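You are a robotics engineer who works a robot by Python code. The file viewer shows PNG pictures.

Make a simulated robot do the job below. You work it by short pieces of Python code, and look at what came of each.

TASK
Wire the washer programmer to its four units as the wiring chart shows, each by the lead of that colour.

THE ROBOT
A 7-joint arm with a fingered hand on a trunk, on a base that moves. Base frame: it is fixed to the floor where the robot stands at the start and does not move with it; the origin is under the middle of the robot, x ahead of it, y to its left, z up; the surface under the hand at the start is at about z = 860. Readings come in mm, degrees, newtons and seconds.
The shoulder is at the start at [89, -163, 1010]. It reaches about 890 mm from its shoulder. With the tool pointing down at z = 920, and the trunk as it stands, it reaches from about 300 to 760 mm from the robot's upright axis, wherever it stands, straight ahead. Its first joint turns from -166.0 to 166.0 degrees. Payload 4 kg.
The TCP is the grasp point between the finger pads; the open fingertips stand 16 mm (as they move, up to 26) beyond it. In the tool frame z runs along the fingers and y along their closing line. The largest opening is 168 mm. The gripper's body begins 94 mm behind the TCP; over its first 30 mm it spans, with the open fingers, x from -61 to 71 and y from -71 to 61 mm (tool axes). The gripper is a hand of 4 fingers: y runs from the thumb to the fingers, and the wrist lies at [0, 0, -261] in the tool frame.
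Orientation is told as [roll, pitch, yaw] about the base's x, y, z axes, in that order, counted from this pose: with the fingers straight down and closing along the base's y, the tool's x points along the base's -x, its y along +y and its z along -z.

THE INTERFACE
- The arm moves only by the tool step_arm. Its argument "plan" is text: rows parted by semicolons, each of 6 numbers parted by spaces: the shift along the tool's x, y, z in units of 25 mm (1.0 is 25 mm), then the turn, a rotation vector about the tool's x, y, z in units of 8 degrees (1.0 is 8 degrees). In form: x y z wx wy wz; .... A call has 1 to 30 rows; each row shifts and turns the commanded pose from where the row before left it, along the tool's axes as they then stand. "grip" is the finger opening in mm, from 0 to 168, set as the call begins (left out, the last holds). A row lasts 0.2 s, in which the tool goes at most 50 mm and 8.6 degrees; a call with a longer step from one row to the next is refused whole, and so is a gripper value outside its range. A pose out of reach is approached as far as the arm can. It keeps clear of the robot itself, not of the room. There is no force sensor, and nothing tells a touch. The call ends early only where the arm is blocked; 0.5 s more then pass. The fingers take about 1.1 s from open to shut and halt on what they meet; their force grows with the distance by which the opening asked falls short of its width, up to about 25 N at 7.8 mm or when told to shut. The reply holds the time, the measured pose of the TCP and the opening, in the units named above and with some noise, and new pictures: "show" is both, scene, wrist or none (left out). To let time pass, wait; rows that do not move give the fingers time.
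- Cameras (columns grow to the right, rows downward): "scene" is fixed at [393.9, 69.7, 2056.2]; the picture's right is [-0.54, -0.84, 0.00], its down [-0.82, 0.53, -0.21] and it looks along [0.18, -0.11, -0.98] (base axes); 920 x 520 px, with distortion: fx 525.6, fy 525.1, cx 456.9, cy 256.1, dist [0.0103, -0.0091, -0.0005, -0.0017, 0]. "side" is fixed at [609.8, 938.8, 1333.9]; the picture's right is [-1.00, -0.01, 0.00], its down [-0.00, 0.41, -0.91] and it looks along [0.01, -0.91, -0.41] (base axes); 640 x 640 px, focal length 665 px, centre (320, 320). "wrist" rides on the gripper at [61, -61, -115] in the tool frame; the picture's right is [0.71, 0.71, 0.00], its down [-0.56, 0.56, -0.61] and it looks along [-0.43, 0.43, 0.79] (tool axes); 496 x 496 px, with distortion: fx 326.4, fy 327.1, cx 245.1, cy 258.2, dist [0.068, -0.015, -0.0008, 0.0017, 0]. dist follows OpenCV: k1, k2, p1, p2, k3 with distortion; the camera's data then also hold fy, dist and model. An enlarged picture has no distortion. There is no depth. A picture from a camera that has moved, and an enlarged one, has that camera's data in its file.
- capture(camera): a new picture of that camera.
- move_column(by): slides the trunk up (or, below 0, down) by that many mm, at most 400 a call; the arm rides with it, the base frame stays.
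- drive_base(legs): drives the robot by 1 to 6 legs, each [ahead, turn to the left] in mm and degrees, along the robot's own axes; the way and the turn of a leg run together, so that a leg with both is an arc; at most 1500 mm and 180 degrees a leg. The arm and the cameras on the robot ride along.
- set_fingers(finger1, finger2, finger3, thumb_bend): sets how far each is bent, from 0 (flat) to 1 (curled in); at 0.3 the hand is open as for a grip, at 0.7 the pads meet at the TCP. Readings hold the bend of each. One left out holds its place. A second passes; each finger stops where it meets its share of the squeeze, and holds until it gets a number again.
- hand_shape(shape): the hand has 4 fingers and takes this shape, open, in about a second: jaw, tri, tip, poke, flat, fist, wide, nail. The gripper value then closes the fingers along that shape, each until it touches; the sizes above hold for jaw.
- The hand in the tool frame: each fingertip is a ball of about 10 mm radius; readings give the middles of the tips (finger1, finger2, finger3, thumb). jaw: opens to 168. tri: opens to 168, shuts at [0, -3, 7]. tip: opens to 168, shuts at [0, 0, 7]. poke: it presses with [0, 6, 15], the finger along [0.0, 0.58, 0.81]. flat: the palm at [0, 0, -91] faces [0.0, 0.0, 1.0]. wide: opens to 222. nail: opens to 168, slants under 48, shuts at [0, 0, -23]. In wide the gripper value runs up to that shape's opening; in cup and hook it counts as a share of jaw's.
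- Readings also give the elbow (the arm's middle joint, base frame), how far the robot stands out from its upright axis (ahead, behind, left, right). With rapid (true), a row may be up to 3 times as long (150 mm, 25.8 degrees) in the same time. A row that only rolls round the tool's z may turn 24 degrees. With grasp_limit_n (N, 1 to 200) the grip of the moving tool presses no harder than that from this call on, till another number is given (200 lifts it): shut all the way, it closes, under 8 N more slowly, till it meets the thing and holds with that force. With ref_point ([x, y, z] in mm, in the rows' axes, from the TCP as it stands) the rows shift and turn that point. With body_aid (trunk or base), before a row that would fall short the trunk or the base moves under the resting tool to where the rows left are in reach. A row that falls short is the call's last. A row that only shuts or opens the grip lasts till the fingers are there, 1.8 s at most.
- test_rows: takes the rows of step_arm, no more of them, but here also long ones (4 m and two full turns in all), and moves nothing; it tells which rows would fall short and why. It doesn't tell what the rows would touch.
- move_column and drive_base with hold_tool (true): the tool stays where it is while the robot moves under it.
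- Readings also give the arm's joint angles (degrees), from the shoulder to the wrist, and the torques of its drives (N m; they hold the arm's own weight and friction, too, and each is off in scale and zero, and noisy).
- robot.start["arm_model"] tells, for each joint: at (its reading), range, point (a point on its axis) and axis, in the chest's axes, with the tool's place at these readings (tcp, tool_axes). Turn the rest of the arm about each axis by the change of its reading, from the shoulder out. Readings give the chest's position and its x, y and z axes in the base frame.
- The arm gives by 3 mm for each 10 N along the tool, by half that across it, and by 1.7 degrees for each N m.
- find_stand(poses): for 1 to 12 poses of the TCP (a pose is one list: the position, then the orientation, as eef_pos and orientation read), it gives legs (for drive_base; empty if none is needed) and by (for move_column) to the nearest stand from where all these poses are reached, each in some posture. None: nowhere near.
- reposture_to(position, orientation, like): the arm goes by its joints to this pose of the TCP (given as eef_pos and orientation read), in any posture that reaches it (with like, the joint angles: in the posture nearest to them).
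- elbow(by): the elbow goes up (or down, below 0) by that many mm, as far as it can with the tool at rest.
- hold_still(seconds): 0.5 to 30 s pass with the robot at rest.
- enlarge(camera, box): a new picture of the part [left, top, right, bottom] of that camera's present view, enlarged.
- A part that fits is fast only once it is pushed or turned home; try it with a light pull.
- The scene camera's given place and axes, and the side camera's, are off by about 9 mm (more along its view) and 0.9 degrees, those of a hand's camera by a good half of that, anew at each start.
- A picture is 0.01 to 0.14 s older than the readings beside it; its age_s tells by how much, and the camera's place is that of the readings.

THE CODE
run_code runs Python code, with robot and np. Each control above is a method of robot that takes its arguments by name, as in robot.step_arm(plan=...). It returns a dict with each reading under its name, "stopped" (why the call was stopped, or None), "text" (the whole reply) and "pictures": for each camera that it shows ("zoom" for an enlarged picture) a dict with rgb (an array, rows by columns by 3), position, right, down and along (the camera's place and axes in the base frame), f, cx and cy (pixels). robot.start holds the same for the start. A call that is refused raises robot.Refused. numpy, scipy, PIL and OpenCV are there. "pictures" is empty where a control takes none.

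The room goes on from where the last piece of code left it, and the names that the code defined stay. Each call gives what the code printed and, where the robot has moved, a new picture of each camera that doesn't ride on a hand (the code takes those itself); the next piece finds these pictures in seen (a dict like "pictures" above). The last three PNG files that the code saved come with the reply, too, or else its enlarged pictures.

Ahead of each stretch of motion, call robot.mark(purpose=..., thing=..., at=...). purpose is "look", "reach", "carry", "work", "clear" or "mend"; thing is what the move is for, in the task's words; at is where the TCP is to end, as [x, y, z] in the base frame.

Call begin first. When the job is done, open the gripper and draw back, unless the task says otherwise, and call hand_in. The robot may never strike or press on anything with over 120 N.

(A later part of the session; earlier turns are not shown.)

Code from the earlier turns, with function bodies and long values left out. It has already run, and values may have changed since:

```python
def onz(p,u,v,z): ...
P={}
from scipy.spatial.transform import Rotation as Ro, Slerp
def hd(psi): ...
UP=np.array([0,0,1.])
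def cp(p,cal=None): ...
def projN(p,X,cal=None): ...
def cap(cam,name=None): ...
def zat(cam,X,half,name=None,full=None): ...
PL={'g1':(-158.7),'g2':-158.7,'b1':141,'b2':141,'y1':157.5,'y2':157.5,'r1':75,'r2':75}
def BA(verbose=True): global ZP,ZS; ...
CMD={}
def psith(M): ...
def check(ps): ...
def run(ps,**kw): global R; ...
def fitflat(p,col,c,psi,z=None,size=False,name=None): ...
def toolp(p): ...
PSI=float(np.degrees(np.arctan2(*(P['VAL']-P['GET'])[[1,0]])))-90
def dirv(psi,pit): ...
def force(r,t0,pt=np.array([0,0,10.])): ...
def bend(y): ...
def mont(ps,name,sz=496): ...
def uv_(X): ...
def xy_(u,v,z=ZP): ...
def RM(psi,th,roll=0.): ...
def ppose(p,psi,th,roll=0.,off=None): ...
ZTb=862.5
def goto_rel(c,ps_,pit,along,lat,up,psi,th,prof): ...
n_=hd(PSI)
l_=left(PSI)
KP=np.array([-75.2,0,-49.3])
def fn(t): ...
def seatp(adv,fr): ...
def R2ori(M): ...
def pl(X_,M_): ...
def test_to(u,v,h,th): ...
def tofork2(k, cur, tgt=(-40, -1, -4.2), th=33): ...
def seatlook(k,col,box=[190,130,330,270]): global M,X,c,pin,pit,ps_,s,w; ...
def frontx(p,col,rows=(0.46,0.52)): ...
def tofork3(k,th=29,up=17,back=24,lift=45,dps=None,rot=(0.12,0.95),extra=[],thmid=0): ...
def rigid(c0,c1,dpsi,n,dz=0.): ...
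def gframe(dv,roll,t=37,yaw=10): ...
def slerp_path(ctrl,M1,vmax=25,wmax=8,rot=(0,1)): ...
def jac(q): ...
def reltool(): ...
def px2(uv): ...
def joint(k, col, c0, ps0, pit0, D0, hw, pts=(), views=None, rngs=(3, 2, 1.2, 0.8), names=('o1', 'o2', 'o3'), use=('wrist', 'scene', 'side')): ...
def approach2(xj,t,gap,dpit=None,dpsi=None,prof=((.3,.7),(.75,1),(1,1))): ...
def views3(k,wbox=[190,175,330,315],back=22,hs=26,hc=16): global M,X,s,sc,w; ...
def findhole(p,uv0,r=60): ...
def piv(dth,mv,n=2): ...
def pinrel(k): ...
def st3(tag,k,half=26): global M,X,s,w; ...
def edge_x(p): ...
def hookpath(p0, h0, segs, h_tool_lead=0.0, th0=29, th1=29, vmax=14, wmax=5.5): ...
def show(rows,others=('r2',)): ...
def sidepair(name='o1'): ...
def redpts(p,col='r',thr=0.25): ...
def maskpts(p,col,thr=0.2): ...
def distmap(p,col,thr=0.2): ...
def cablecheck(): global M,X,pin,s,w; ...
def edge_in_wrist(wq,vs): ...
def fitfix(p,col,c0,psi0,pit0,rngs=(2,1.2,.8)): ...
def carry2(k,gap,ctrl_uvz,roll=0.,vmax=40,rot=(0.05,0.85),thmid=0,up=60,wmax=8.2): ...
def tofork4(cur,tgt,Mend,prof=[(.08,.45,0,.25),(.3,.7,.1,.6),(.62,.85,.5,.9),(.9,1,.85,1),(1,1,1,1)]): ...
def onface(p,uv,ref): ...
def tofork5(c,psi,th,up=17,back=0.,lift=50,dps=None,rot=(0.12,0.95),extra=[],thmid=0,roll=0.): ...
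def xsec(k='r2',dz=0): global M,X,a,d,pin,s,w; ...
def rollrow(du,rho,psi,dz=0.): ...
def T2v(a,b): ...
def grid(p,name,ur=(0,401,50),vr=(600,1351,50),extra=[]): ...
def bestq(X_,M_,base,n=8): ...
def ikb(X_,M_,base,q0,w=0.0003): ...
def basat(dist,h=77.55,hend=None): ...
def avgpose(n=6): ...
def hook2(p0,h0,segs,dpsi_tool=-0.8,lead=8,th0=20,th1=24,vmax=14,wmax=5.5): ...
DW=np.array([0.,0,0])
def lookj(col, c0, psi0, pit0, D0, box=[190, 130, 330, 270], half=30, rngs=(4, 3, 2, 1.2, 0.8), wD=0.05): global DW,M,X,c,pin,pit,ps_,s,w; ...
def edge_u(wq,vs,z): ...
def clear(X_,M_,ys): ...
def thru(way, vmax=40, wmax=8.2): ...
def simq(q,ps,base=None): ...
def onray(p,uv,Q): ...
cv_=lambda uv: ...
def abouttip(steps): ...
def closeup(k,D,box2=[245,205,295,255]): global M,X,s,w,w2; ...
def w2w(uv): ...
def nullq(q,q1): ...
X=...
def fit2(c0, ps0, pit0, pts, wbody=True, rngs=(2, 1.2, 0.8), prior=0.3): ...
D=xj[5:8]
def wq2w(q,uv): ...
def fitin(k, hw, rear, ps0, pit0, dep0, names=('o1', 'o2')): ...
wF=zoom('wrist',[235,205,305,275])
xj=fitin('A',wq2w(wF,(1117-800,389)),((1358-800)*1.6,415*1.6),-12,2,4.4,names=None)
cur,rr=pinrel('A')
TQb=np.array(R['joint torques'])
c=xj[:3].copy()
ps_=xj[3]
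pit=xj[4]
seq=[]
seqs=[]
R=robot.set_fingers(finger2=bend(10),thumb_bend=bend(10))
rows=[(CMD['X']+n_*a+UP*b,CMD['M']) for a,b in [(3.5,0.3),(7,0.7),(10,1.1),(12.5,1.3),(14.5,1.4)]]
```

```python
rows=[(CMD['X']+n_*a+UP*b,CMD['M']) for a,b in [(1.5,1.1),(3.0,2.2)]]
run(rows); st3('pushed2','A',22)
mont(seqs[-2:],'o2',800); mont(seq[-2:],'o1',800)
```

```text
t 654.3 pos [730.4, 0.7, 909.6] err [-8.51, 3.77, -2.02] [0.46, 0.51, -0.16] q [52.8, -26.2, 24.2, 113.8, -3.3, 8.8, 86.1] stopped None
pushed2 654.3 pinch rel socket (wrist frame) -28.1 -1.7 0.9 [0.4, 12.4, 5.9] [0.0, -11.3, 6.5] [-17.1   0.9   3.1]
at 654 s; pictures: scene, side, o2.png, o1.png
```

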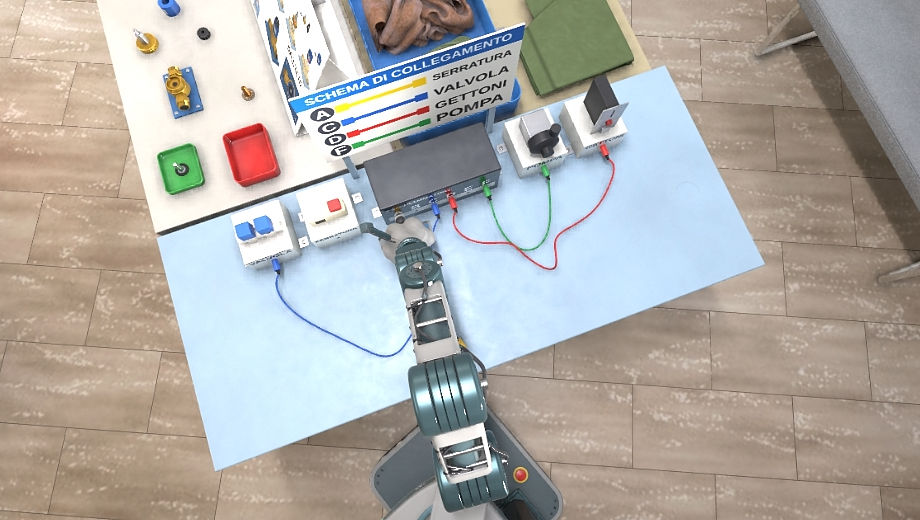

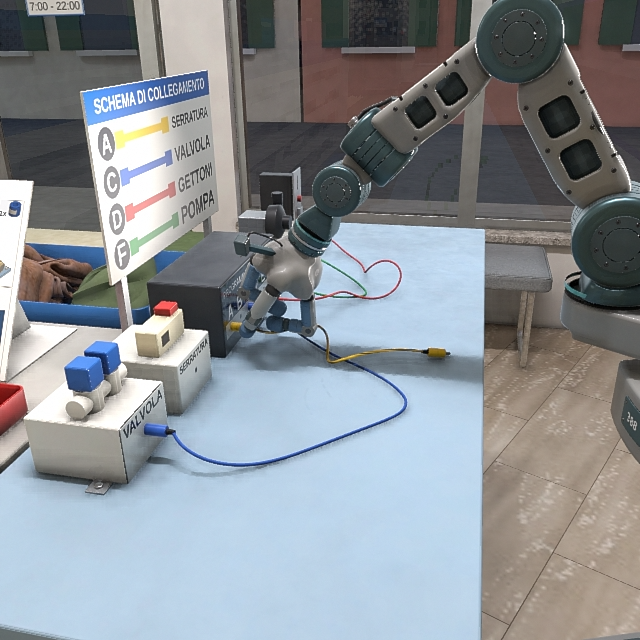

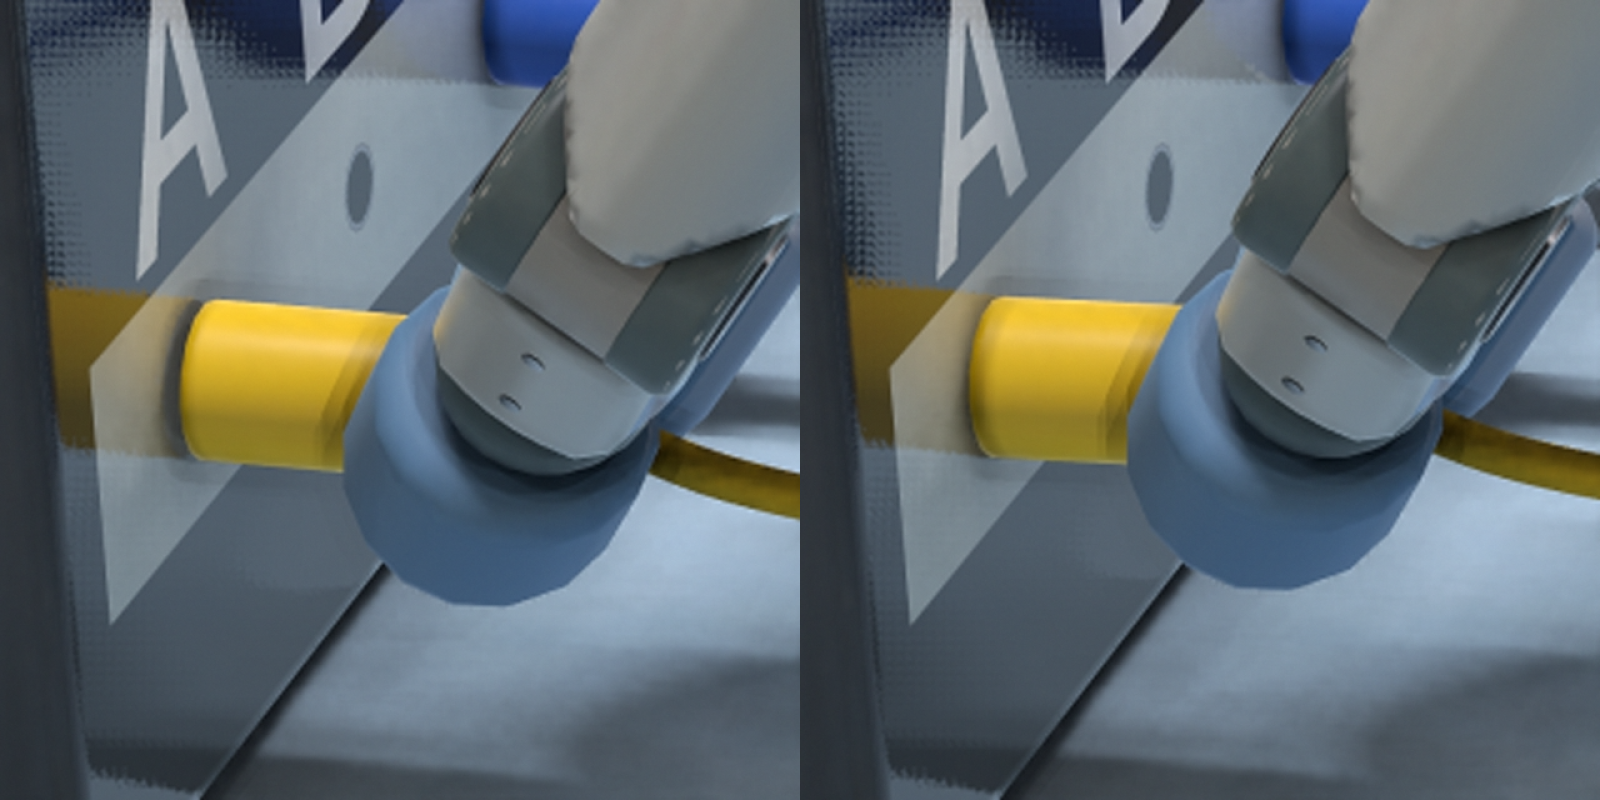

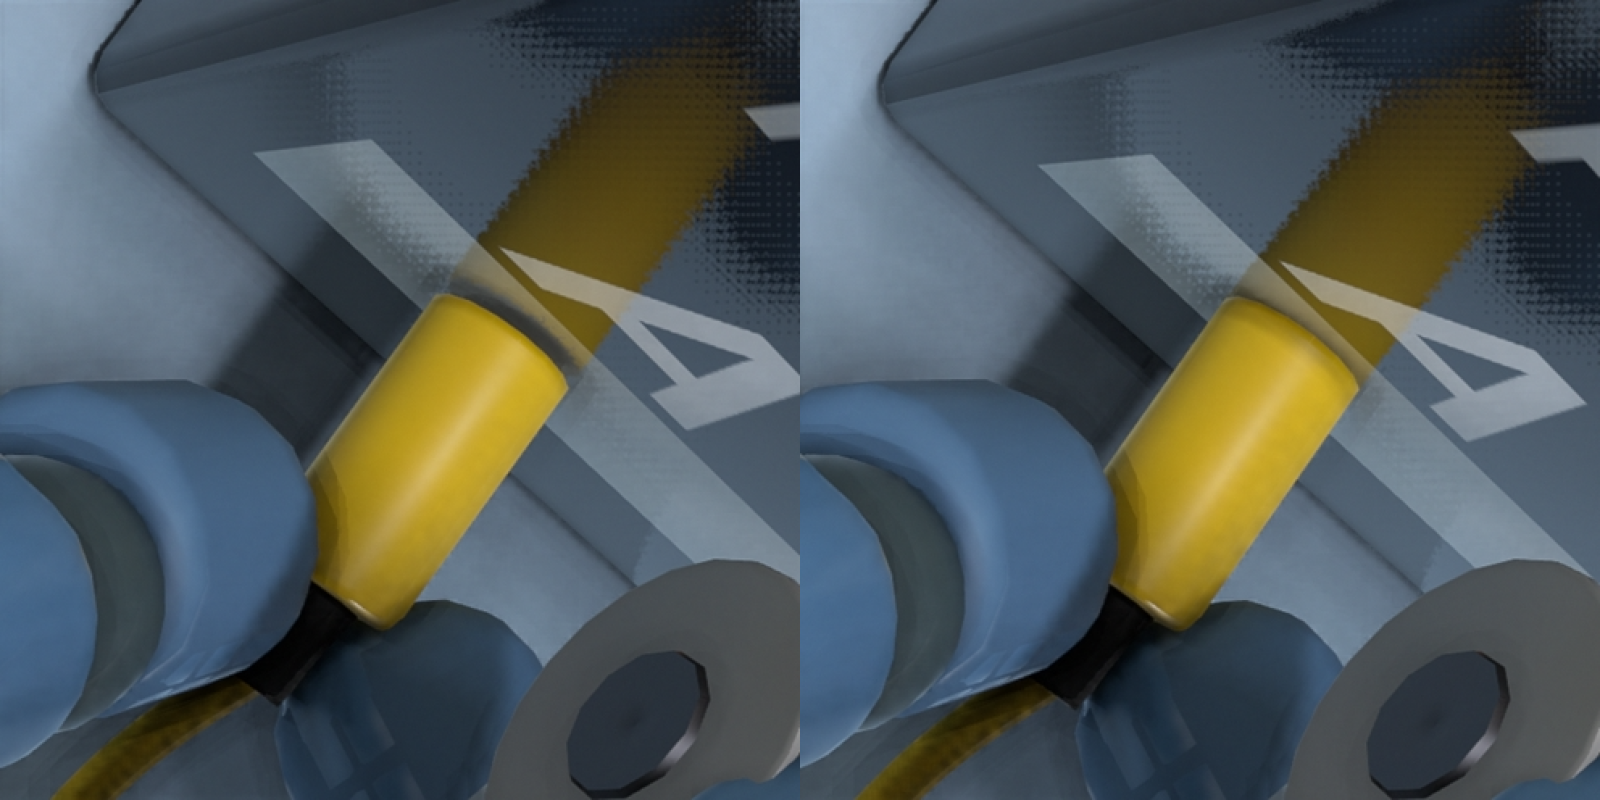

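```python
robot.mark(purpose='clear',thing='yellow plug in socket A',at=(CMD['X']-n_*5).round().tolist())
X0=CMD['X'].copy(); M0=CMD['M']
run([(X0-n_*2.4-UP*.6,M0),(X0-n_*4.5-UP*1.2,M0)]); print(force(R,TQb))
R=robot.set_fingers(finger2=bend(20),thumb_bend=bend(20)); st3('open','A',22)
mont(seqs[-2:],'o2',800); mont(seq[-2:],'o1',800)
sD=zat('side',xy_(180,750,ZTb+10),130,'o3')
```

```text
t 655.2 pos [730.5, 1.7, 907.9] err [-4.01, 3.8, -2.52] [0.31, 0.24, -0.12] q [52.8, -26.3, 23.8, 114.5, -3.2, 8.1, 86.2] stopped None
[-8.7 -0.3  2.4]
open 656.3 pinch rel socket (wrist frame) -26.4 0.3 0.4 [-0.2, 20.1, 7.0] [0.0, -21.5, 6.8] [ 0.9  0.2 -1.1]
at 656 s; pictures: scene, side, o2.png, o1.png, o3.png
```

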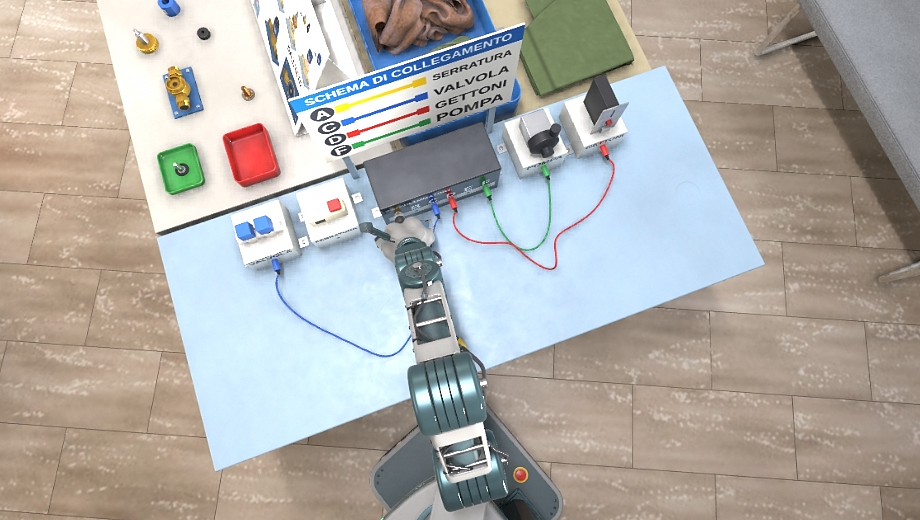

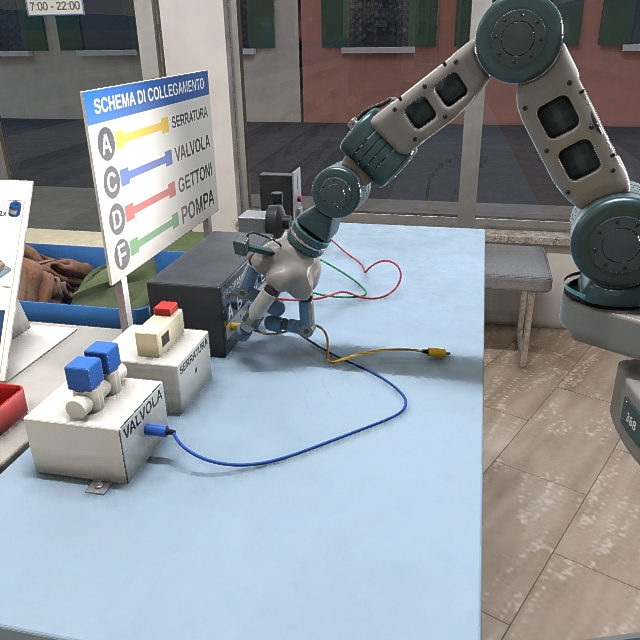

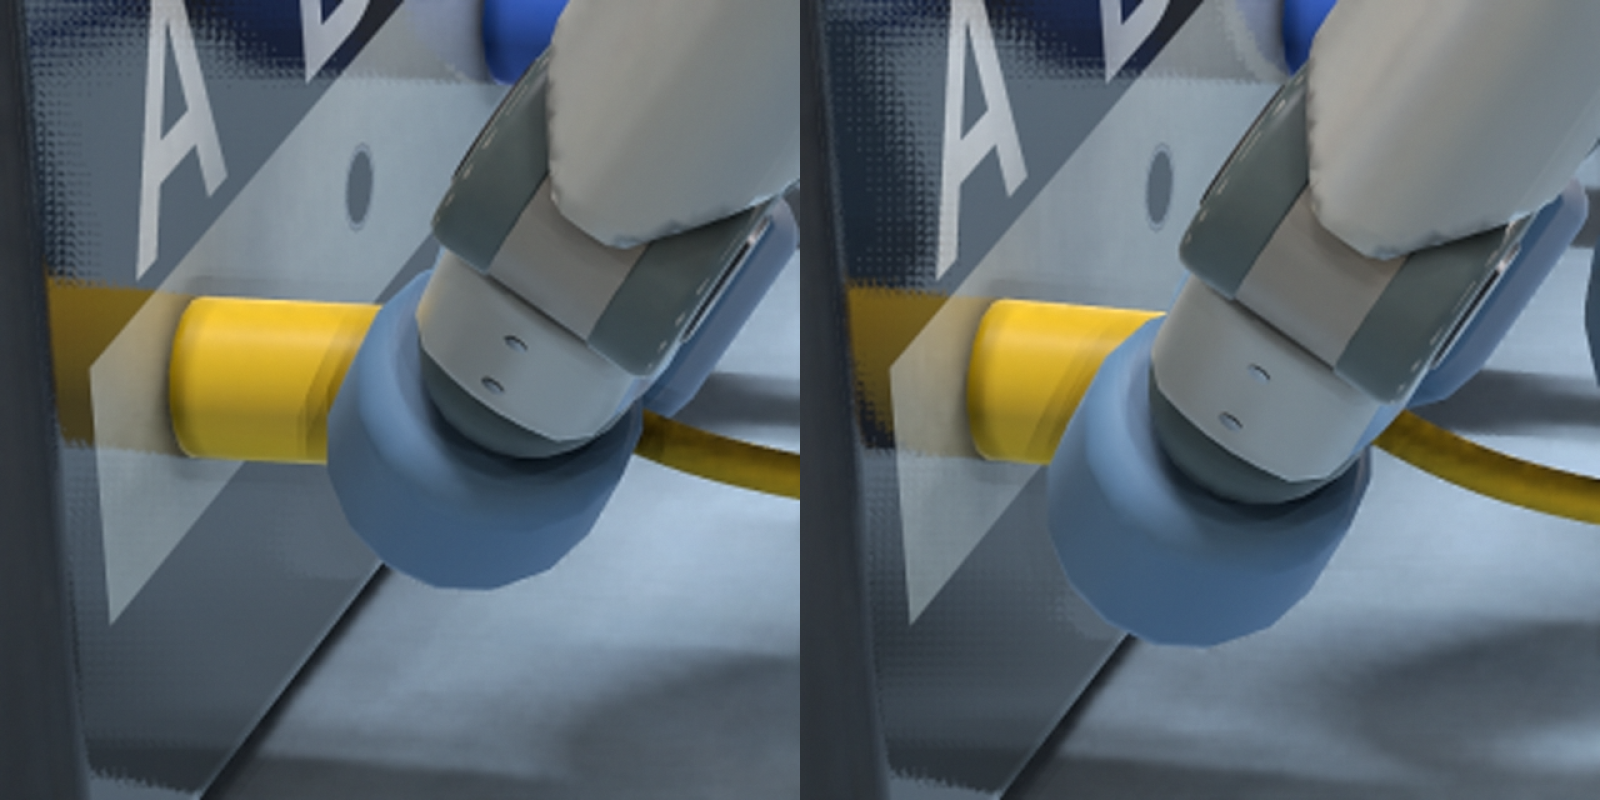

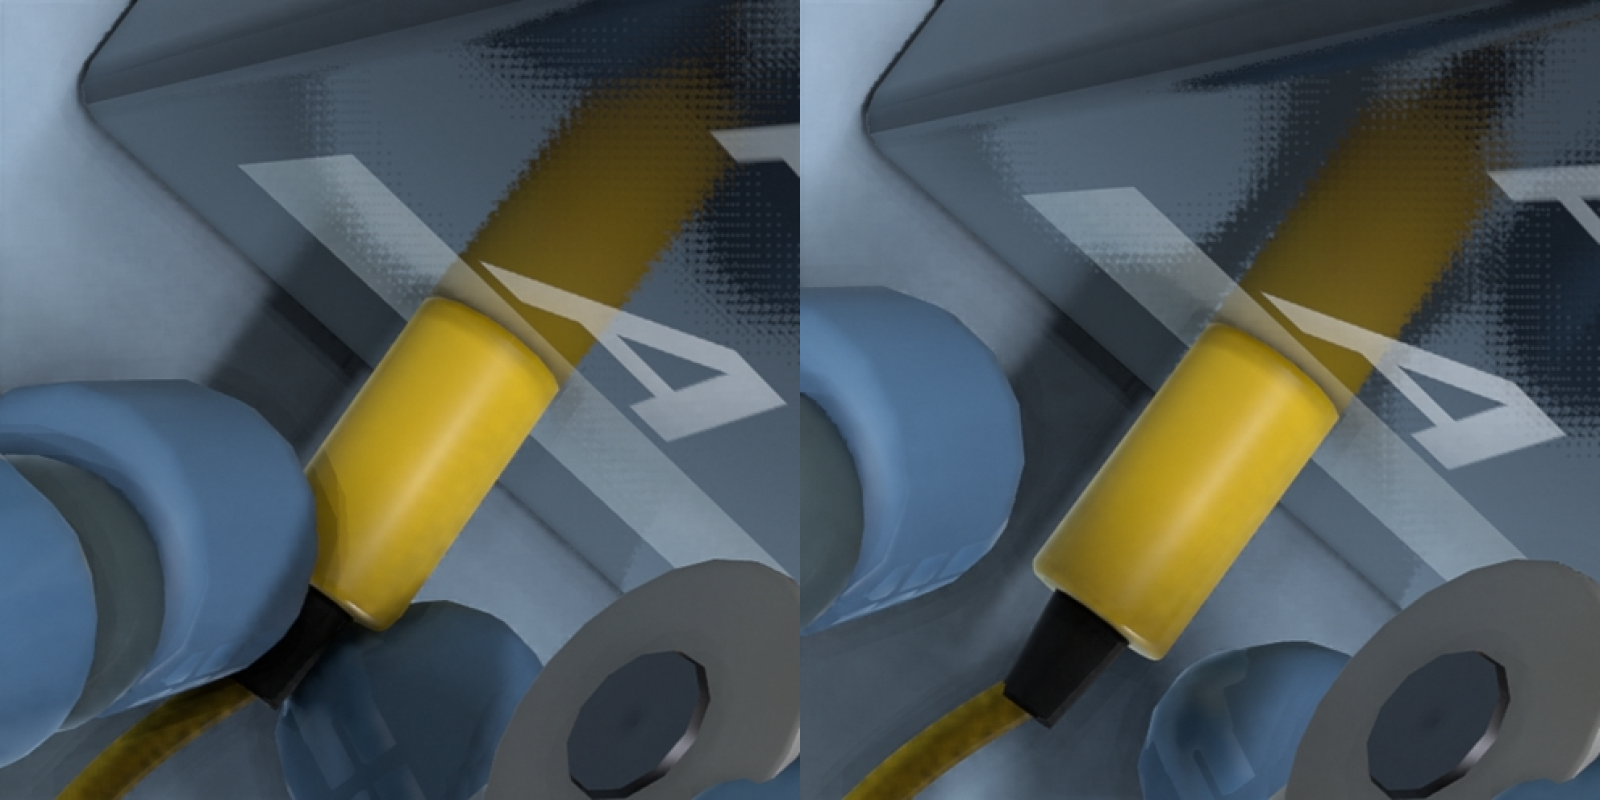

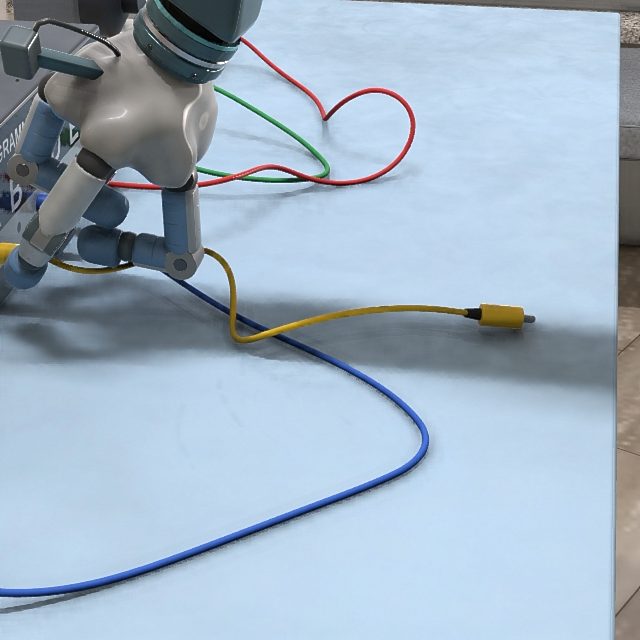

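```python
c0=onz(cp(sD),503,316,ZP); sq=zat('side',c0,20); a=fitflat(sq,'y',c0,175,name='o1'); print(uv_(a[0]),a[1:])
P['y2']=a[0].copy(); PL['y2']=a[1]
print(KP)
OFF=np.array([1.0,-2.0,0.3])
u2,v2=uv_(a[0]); h0=a[1]
ph=uv_(a[0]-hd(h0)*24)
sv=dict(CMD)
ps=thru([(345,757,75,-12,30,0),(290,760,125,20,22,0),(200,760,125,85,16,0),(125,745,85,145,18,0),(ph[0],ph[1],26,h0,20,0)],vmax=40)
print(len(ps),check(ps).split('\n')[0]); qq=simq(R['joint angles'],ps); print(qq[::2].round(0))
ex=[ppose(xy_(u,v,ZTb+z),167.5,th) for u,v,z,th in [(70,745,13,22),(40,752,13,26),(8,757,13,34),(-12,757,5,33)]]
print(simq(qq[-1,:7],ex).round(0))
```

```text
[ 70.08 716.82] (np.float64(167.410146950796), array([ 6.75, 25.6 ]), 86, 0.09397742237607039)
[-75.2   0.  -49.3]
25 every row is in reach
[[ 53. -26.  21. 113.  -3.  14.  86.   0.]
 [ 56. -26.  15. 109. -10.  31.  77.   0.]
 [ 60. -25.  15. 104. -19.  41.  65.   0.]
 [ 63. -26.  17. 101. -27.  48.  54.   0.]
 [ 65. -26.  18.  98. -32.  54.  42.   0.]
 [ 66. -27.  20.  96. -36.  60.  31.   0.]
 [ 68. -29.  21.  94. -39.  65.  18.   0.]
 [ 70. -32.  22.  93. -41.  69.   6.   0.]
 [ 73. -37.  23.  93. -40.  72.  -8.   0.]
 [ 78. -45.  25.  92. -36.  75. -24.   0.]
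 [ 85. -56.  28.  91. -28.  77. -44.   0.]
 [ 92. -68.  31.  91. -13.  76. -68.   0.]
 [ 95. -74.  35.  93.  -0.  72. -90.   0.]]
[[ 95. -77.  34.  98.  -4.  69. -84.   0.]
 [ 96. -79.  33. 102.  -6.  71. -81.   0.]
 [ 94. -77.  35. 103.  -9.  75. -78.   0.]
 [ 97. -80.  34. 108.  -8.  71. -78.   0.]]
at 656 s; pictures: scene, side, o1.png
```

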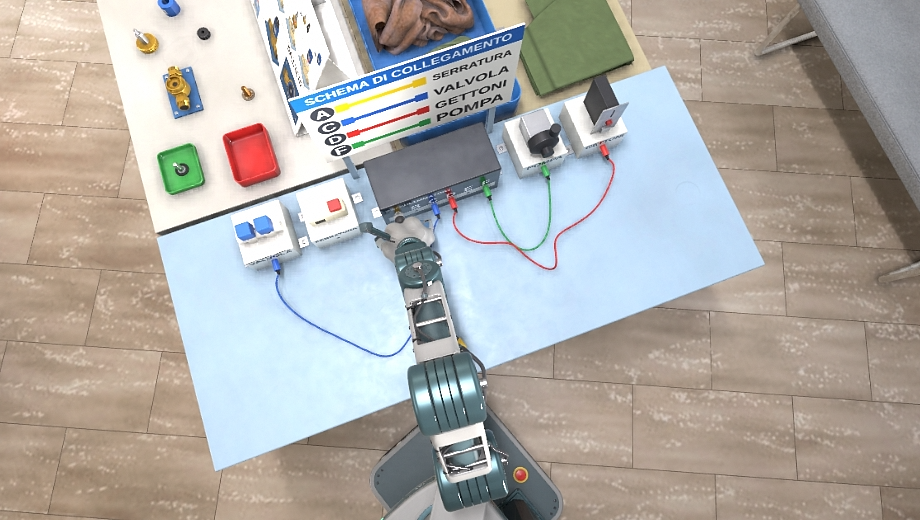

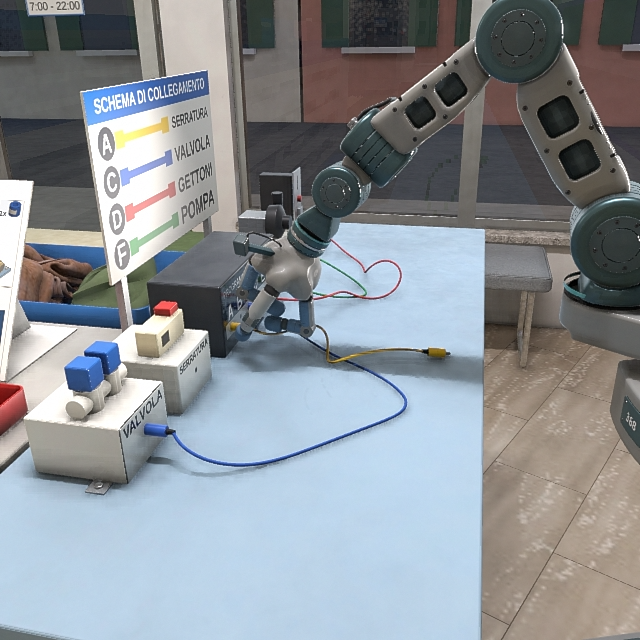

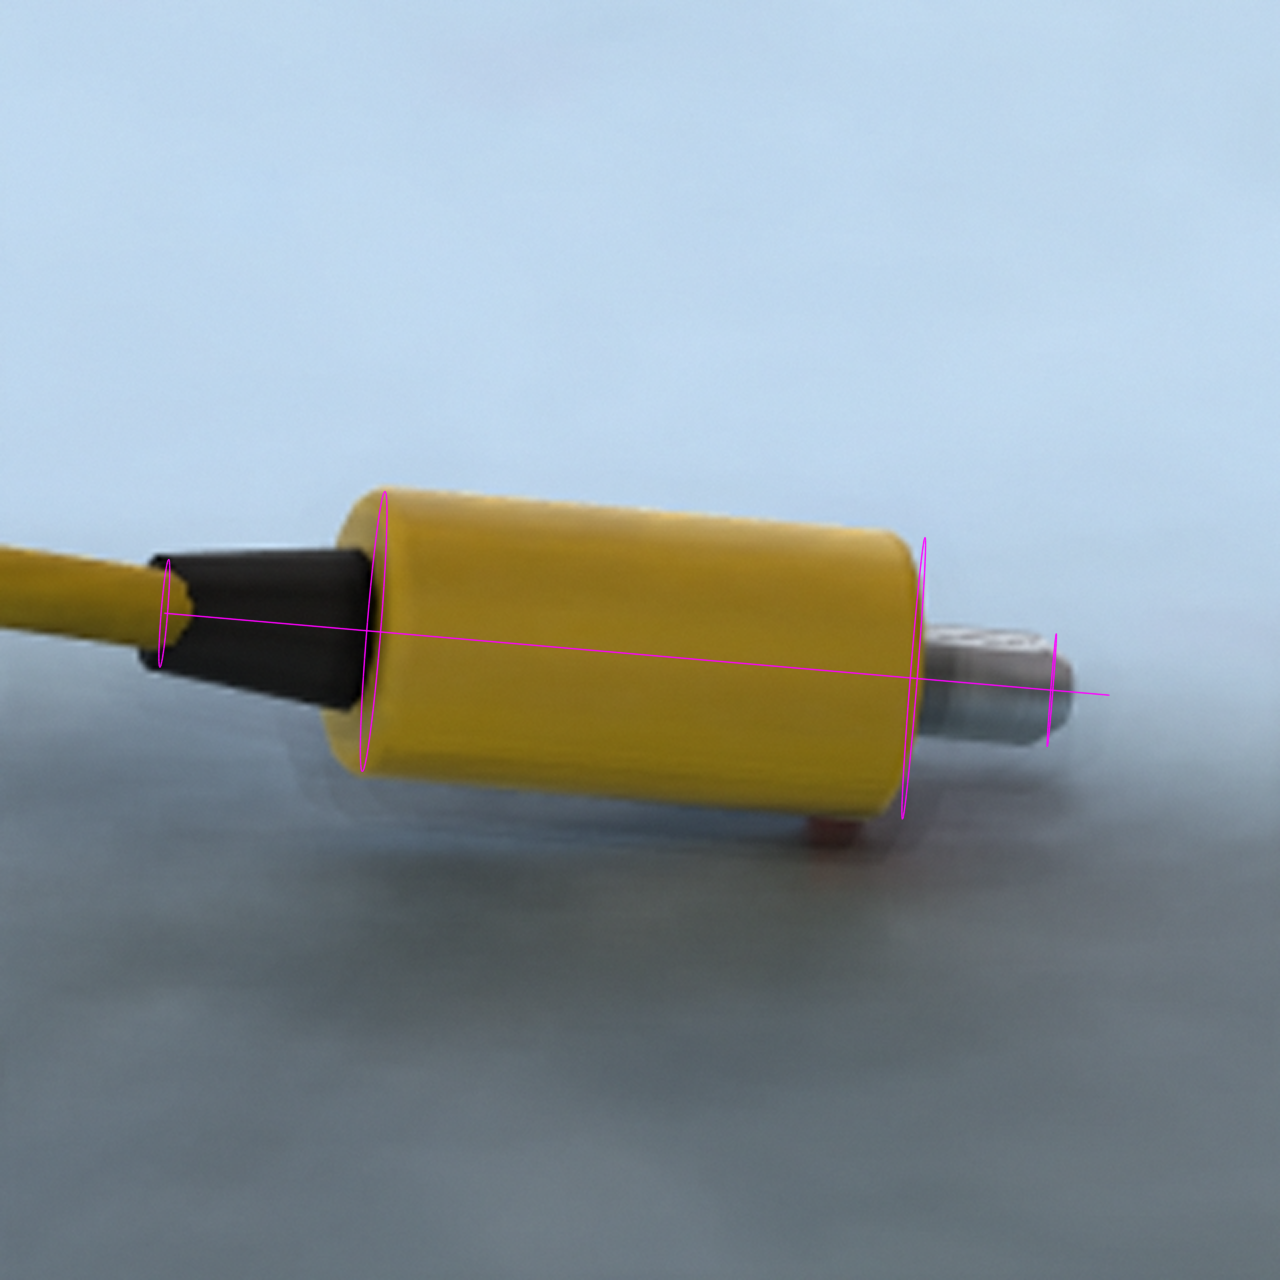

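```python
ps=thru([(350,757,62,-12,31,0),(335,757,90,-10,28,0),(285,758,125,22,22,0),(200,755,125,88,16,0),(130,738,90,150,18,0),(100,728,48,180,20,0)],vmax=42)
print(len(ps),check(ps).split('\n')[0]); qq=simq(R['joint angles'],ps); print(qq[-1].round(0),qq[:,0].max())
robot.mark(purpose='reach',thing='second yellow plug',at=ps[-1][0].round().tolist())
run(ps,grasp_limit_n=15)
w=cap('wrist','w'); X,M=toolp(w); print(CMD['X']-X)
sD=zat('side',xy_(190,750,ZTb+20),125,'sd'); sS=zat('scene',xy_(190,750,ZTb+10),65,'sc')
```

```text
26 every row is in reach
[ 100.  -84.   36.   87.   10.   77. -106.    0.] 100.1693938372587
t 662.0 pos [481.3, 28.1, 916.3] err [0.08, 2.42, -1.08] [-0.09, -0.2, -0.07] q [110.8, -96.8, 43.6, 72.8, 15.1, 83.1, -110.0] stopped None
[-0.01 -3.32  0.04]
at 662 s; pictures: scene, side, w.png, sd.png, sc.png
```

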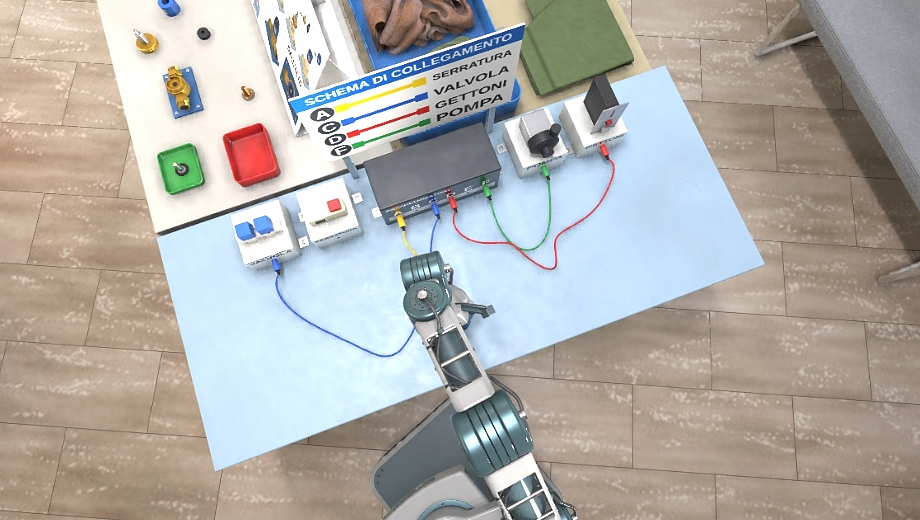

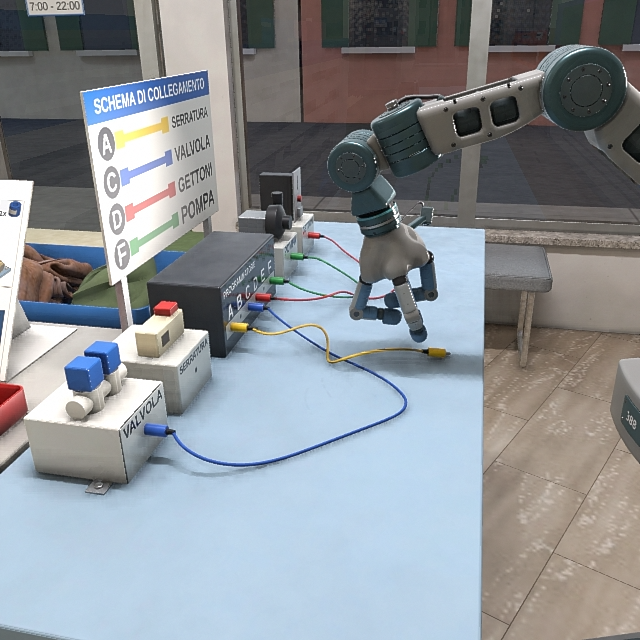

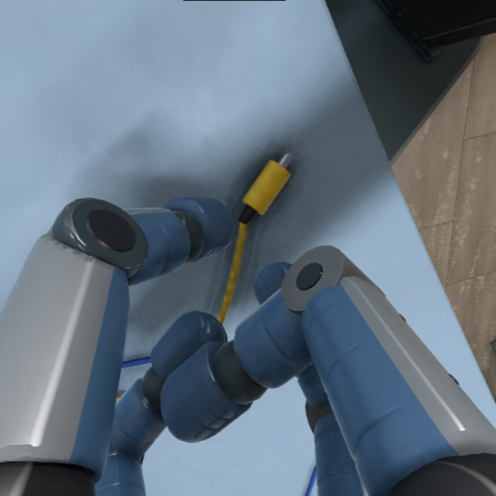

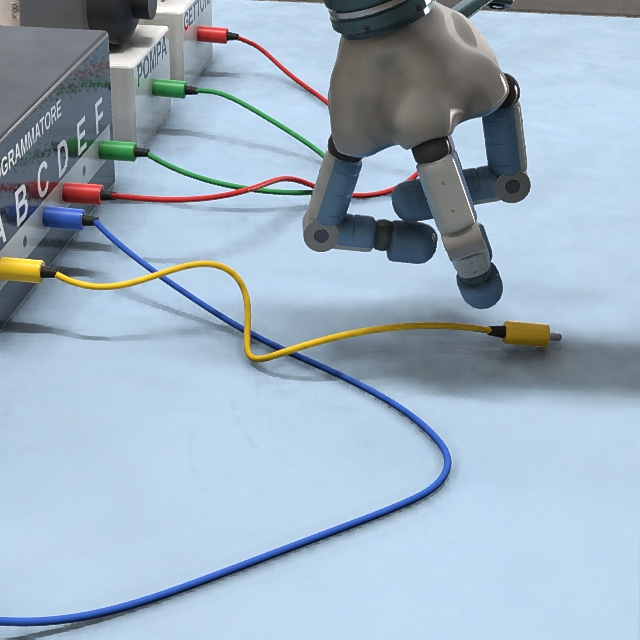

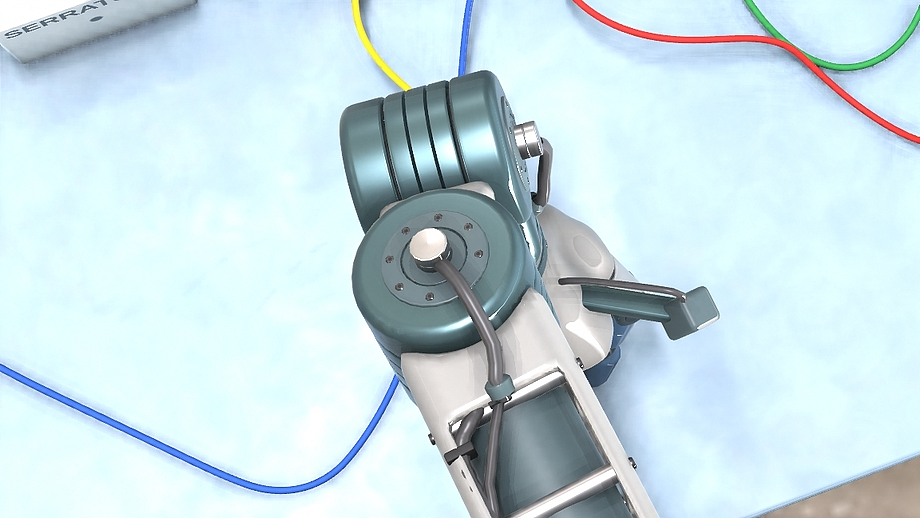

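```python
c0=onz(cp(w),266,187,ZP+1); print(uv_(c0))
lookj('y',c0,183,-5,np.array([0,0,0.]),box=[200,120,330,250],half=22,rngs=(6,4,3,2,1.2,.8),wD=1.0)
wf=cap('wrist')
def tri_cable(wpts,spts):
    # for each wrist pixel: the point of its ray nearest the side trace
    out=[]
    sp=np.array(spts,float); tt=np.linspace(0,1,400); sp=np.c_[np.interp(tt,np.linspace(0,1,len(sp)),sp[:,0]),np.interp(tt,np.linspace(0,1,len(sp)),sp[:,1])]
    for uv in wpts:
        zs=np.arange(0,45,.25); Q=np.array([onz(cp(wf),*uv,ZTb+z) for z in zs]); pr=projN(sD,Q-DW); dd=np.linalg.norm(pr[:,None]-sp[None],axis=2).min(1); i=dd.argmin()
        out.append((*uv_(Q[i]).round(1),zs[i],round(dd[i],1)))
    return out
print(tri_cable([(241,235),(238,255),(233,277),(228,297),(222,318)],[(490,330),(460,326),(430,325),(400,327),(370,332),(340,338),(310,346),(280,353),(260,357)]))
print(R['elbow'])
```

```text
[ 70.45 722.78]
[('wrist', 'body', 110), ('wrist', 'boot', 37), ('side', 'body', 98), ('side', 'boot', 34)] res 0.090 D [ 0.  -0.1  0. ]
uv [ 70.9 722.4] z 9.7 psi 183.9 pit -7.9 pinch along -35.6 left 1.6 up 34.0 pinch uv [100.7 729.5] z 48.3 [-0.2, 20.1, 7.0] [0.4, -19.5, 7.1]
[(np.float64(96.6), np.float64(733.0), np.float64(15.75), np.float64(0.3)), (np.float64(104.3), np.float64(739.7), np.float64(19.5), np.float64(0.2)), (np.float64(113.6), np.float64(746.7), np.float64(23.0), np.float64(0.3)), (np.float64(122.3), np.float64(753.3), np.float64(25.75), np.float64(0.3)), (np.float64(132.1), np.float64(760.5), np.float64(27.75), np.float64(0.2))]
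[301.3, 73.1, 1255.5]
at 662 s; pictures: o1.png, o2.png
```

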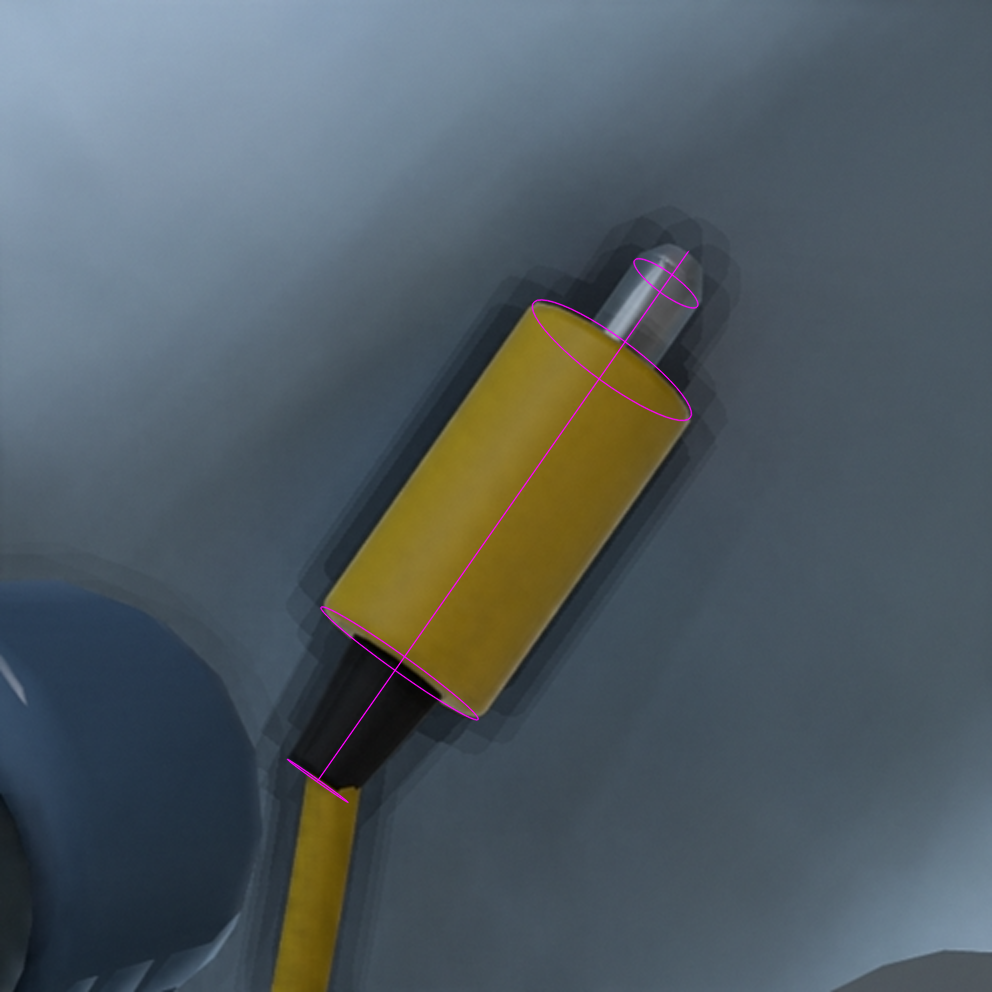

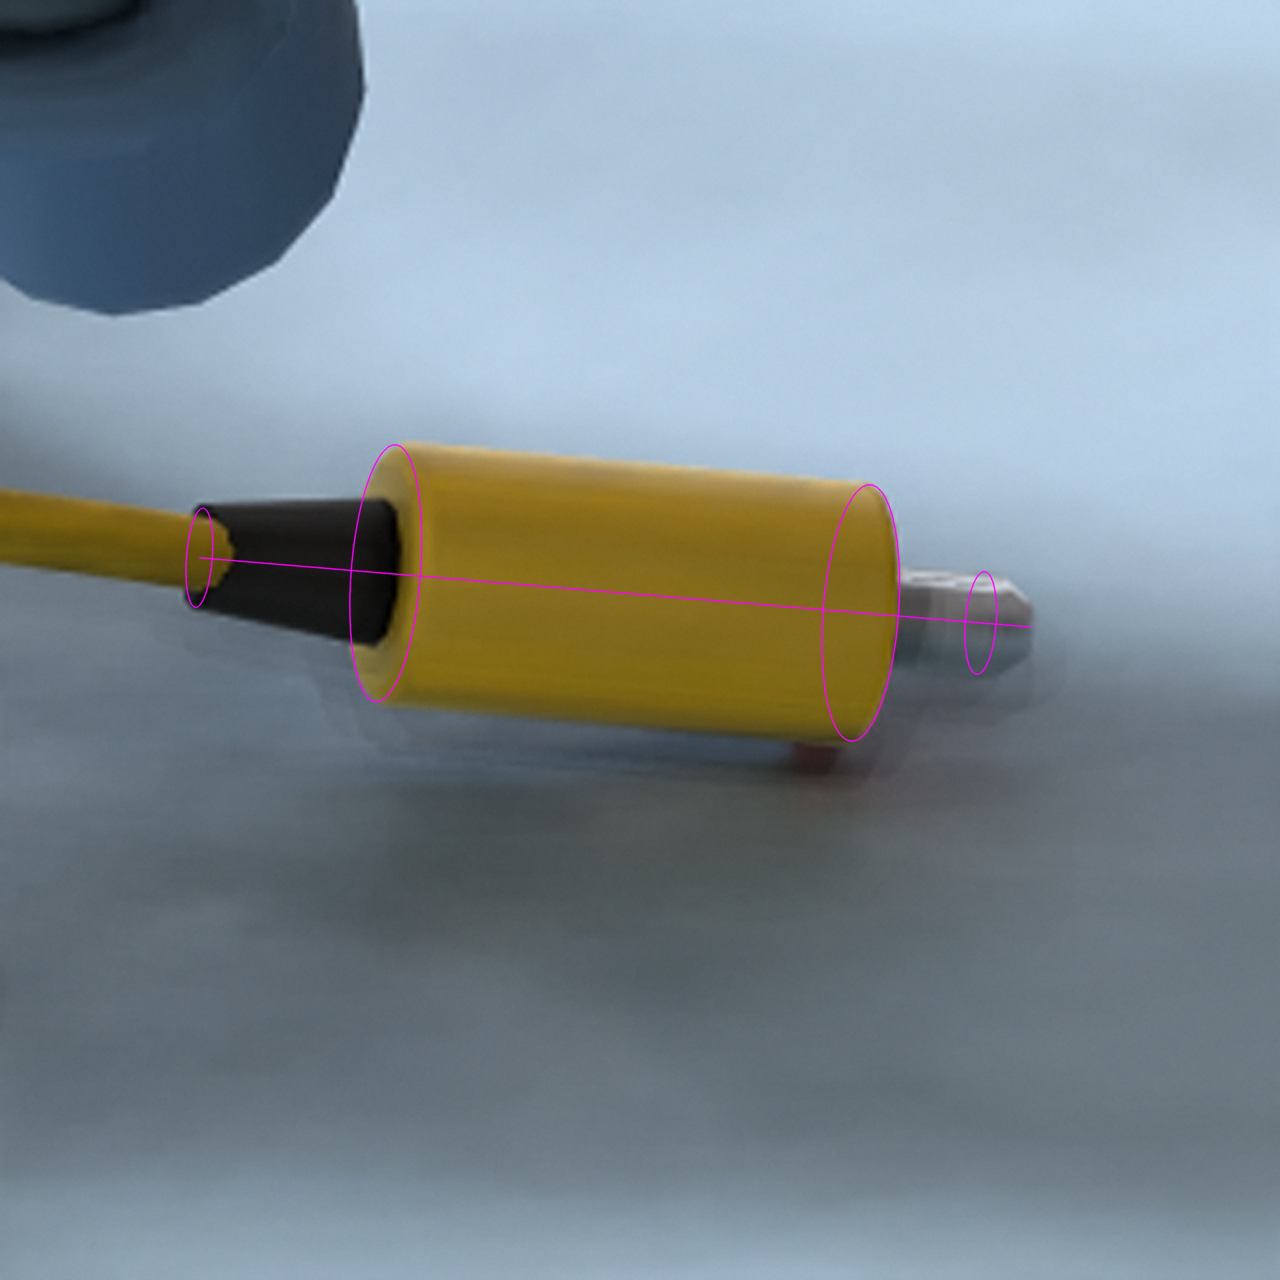

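```python
def avgpose(n=5):
    o=[toolp(cap('wrist')) for i in range(n)]; Xs=np.array([x for x,_ in o]); return Xs.mean(0),Ro.from_matrix([m for _,m in o]).mean().as_matrix(),Xs.std(0)
print(avgpose()[0]-X,avgpose()[2])
dv=dirv(ps_,pit); za=(c-dv*8)[2]-ZTb; print('axis height at pinch',za)
rows=goto_rel(c,ps_,pit,-8,0.3,14.3-za,181,18,[(.45,.25),(.85,.55),(1,.8),(1,1)])
print(check(rows).split('\n')[0],simq(R['joint angles'],rows)[-1].round())
TQb=np.array(R['joint torques'])
robot.mark(purpose='reach',thing='second yellow plug',at=rows[-1][0].round().tolist())
run(rows); print(force(R,TQb))
c_prev=c.copy()
lookj('y',c,ps_,pit,np.array([0,0,0.]),box=[190,150,330,290],half=22,rngs=(3,2,1.2,.8),wD=1.0)
```

```text
[ 0.  0. -0.] [0. 0. 0.]
axis height at pinch 10.80199786921844
every row is in reach [ 119. -103.   44.   79.   10.   75. -107.    0.]
t 663.3 pos [457.1, 29.5, 882.5] err [-0.71, 4.07, -0.97] [0.28, 0.11, -0.19] q [120.2, -104.5, 45.7, 76.3, 9.2, 75.9, -106.7] stopped None
[ 0.3 -0.5  0.1]
[('wrist', 'body', 110), ('wrist', 'boot', 30), ('side', 'body', 32), ('side', 'boot', 14)] res 0.072 D [ 1.1 -0.   0. ]
uv [ 71.8 720.9] z 8.8 psi 184.0 pit -7.6 pinch along -8.1 left -0.7 up 3.2 pinch uv [ 78.9 723.8] z 13.0 [-0.2, 20.1, 7.0] [0.4, -19.5, 7.1]
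at 663 s; pictures: scene, side, o1.png, o2.png
```

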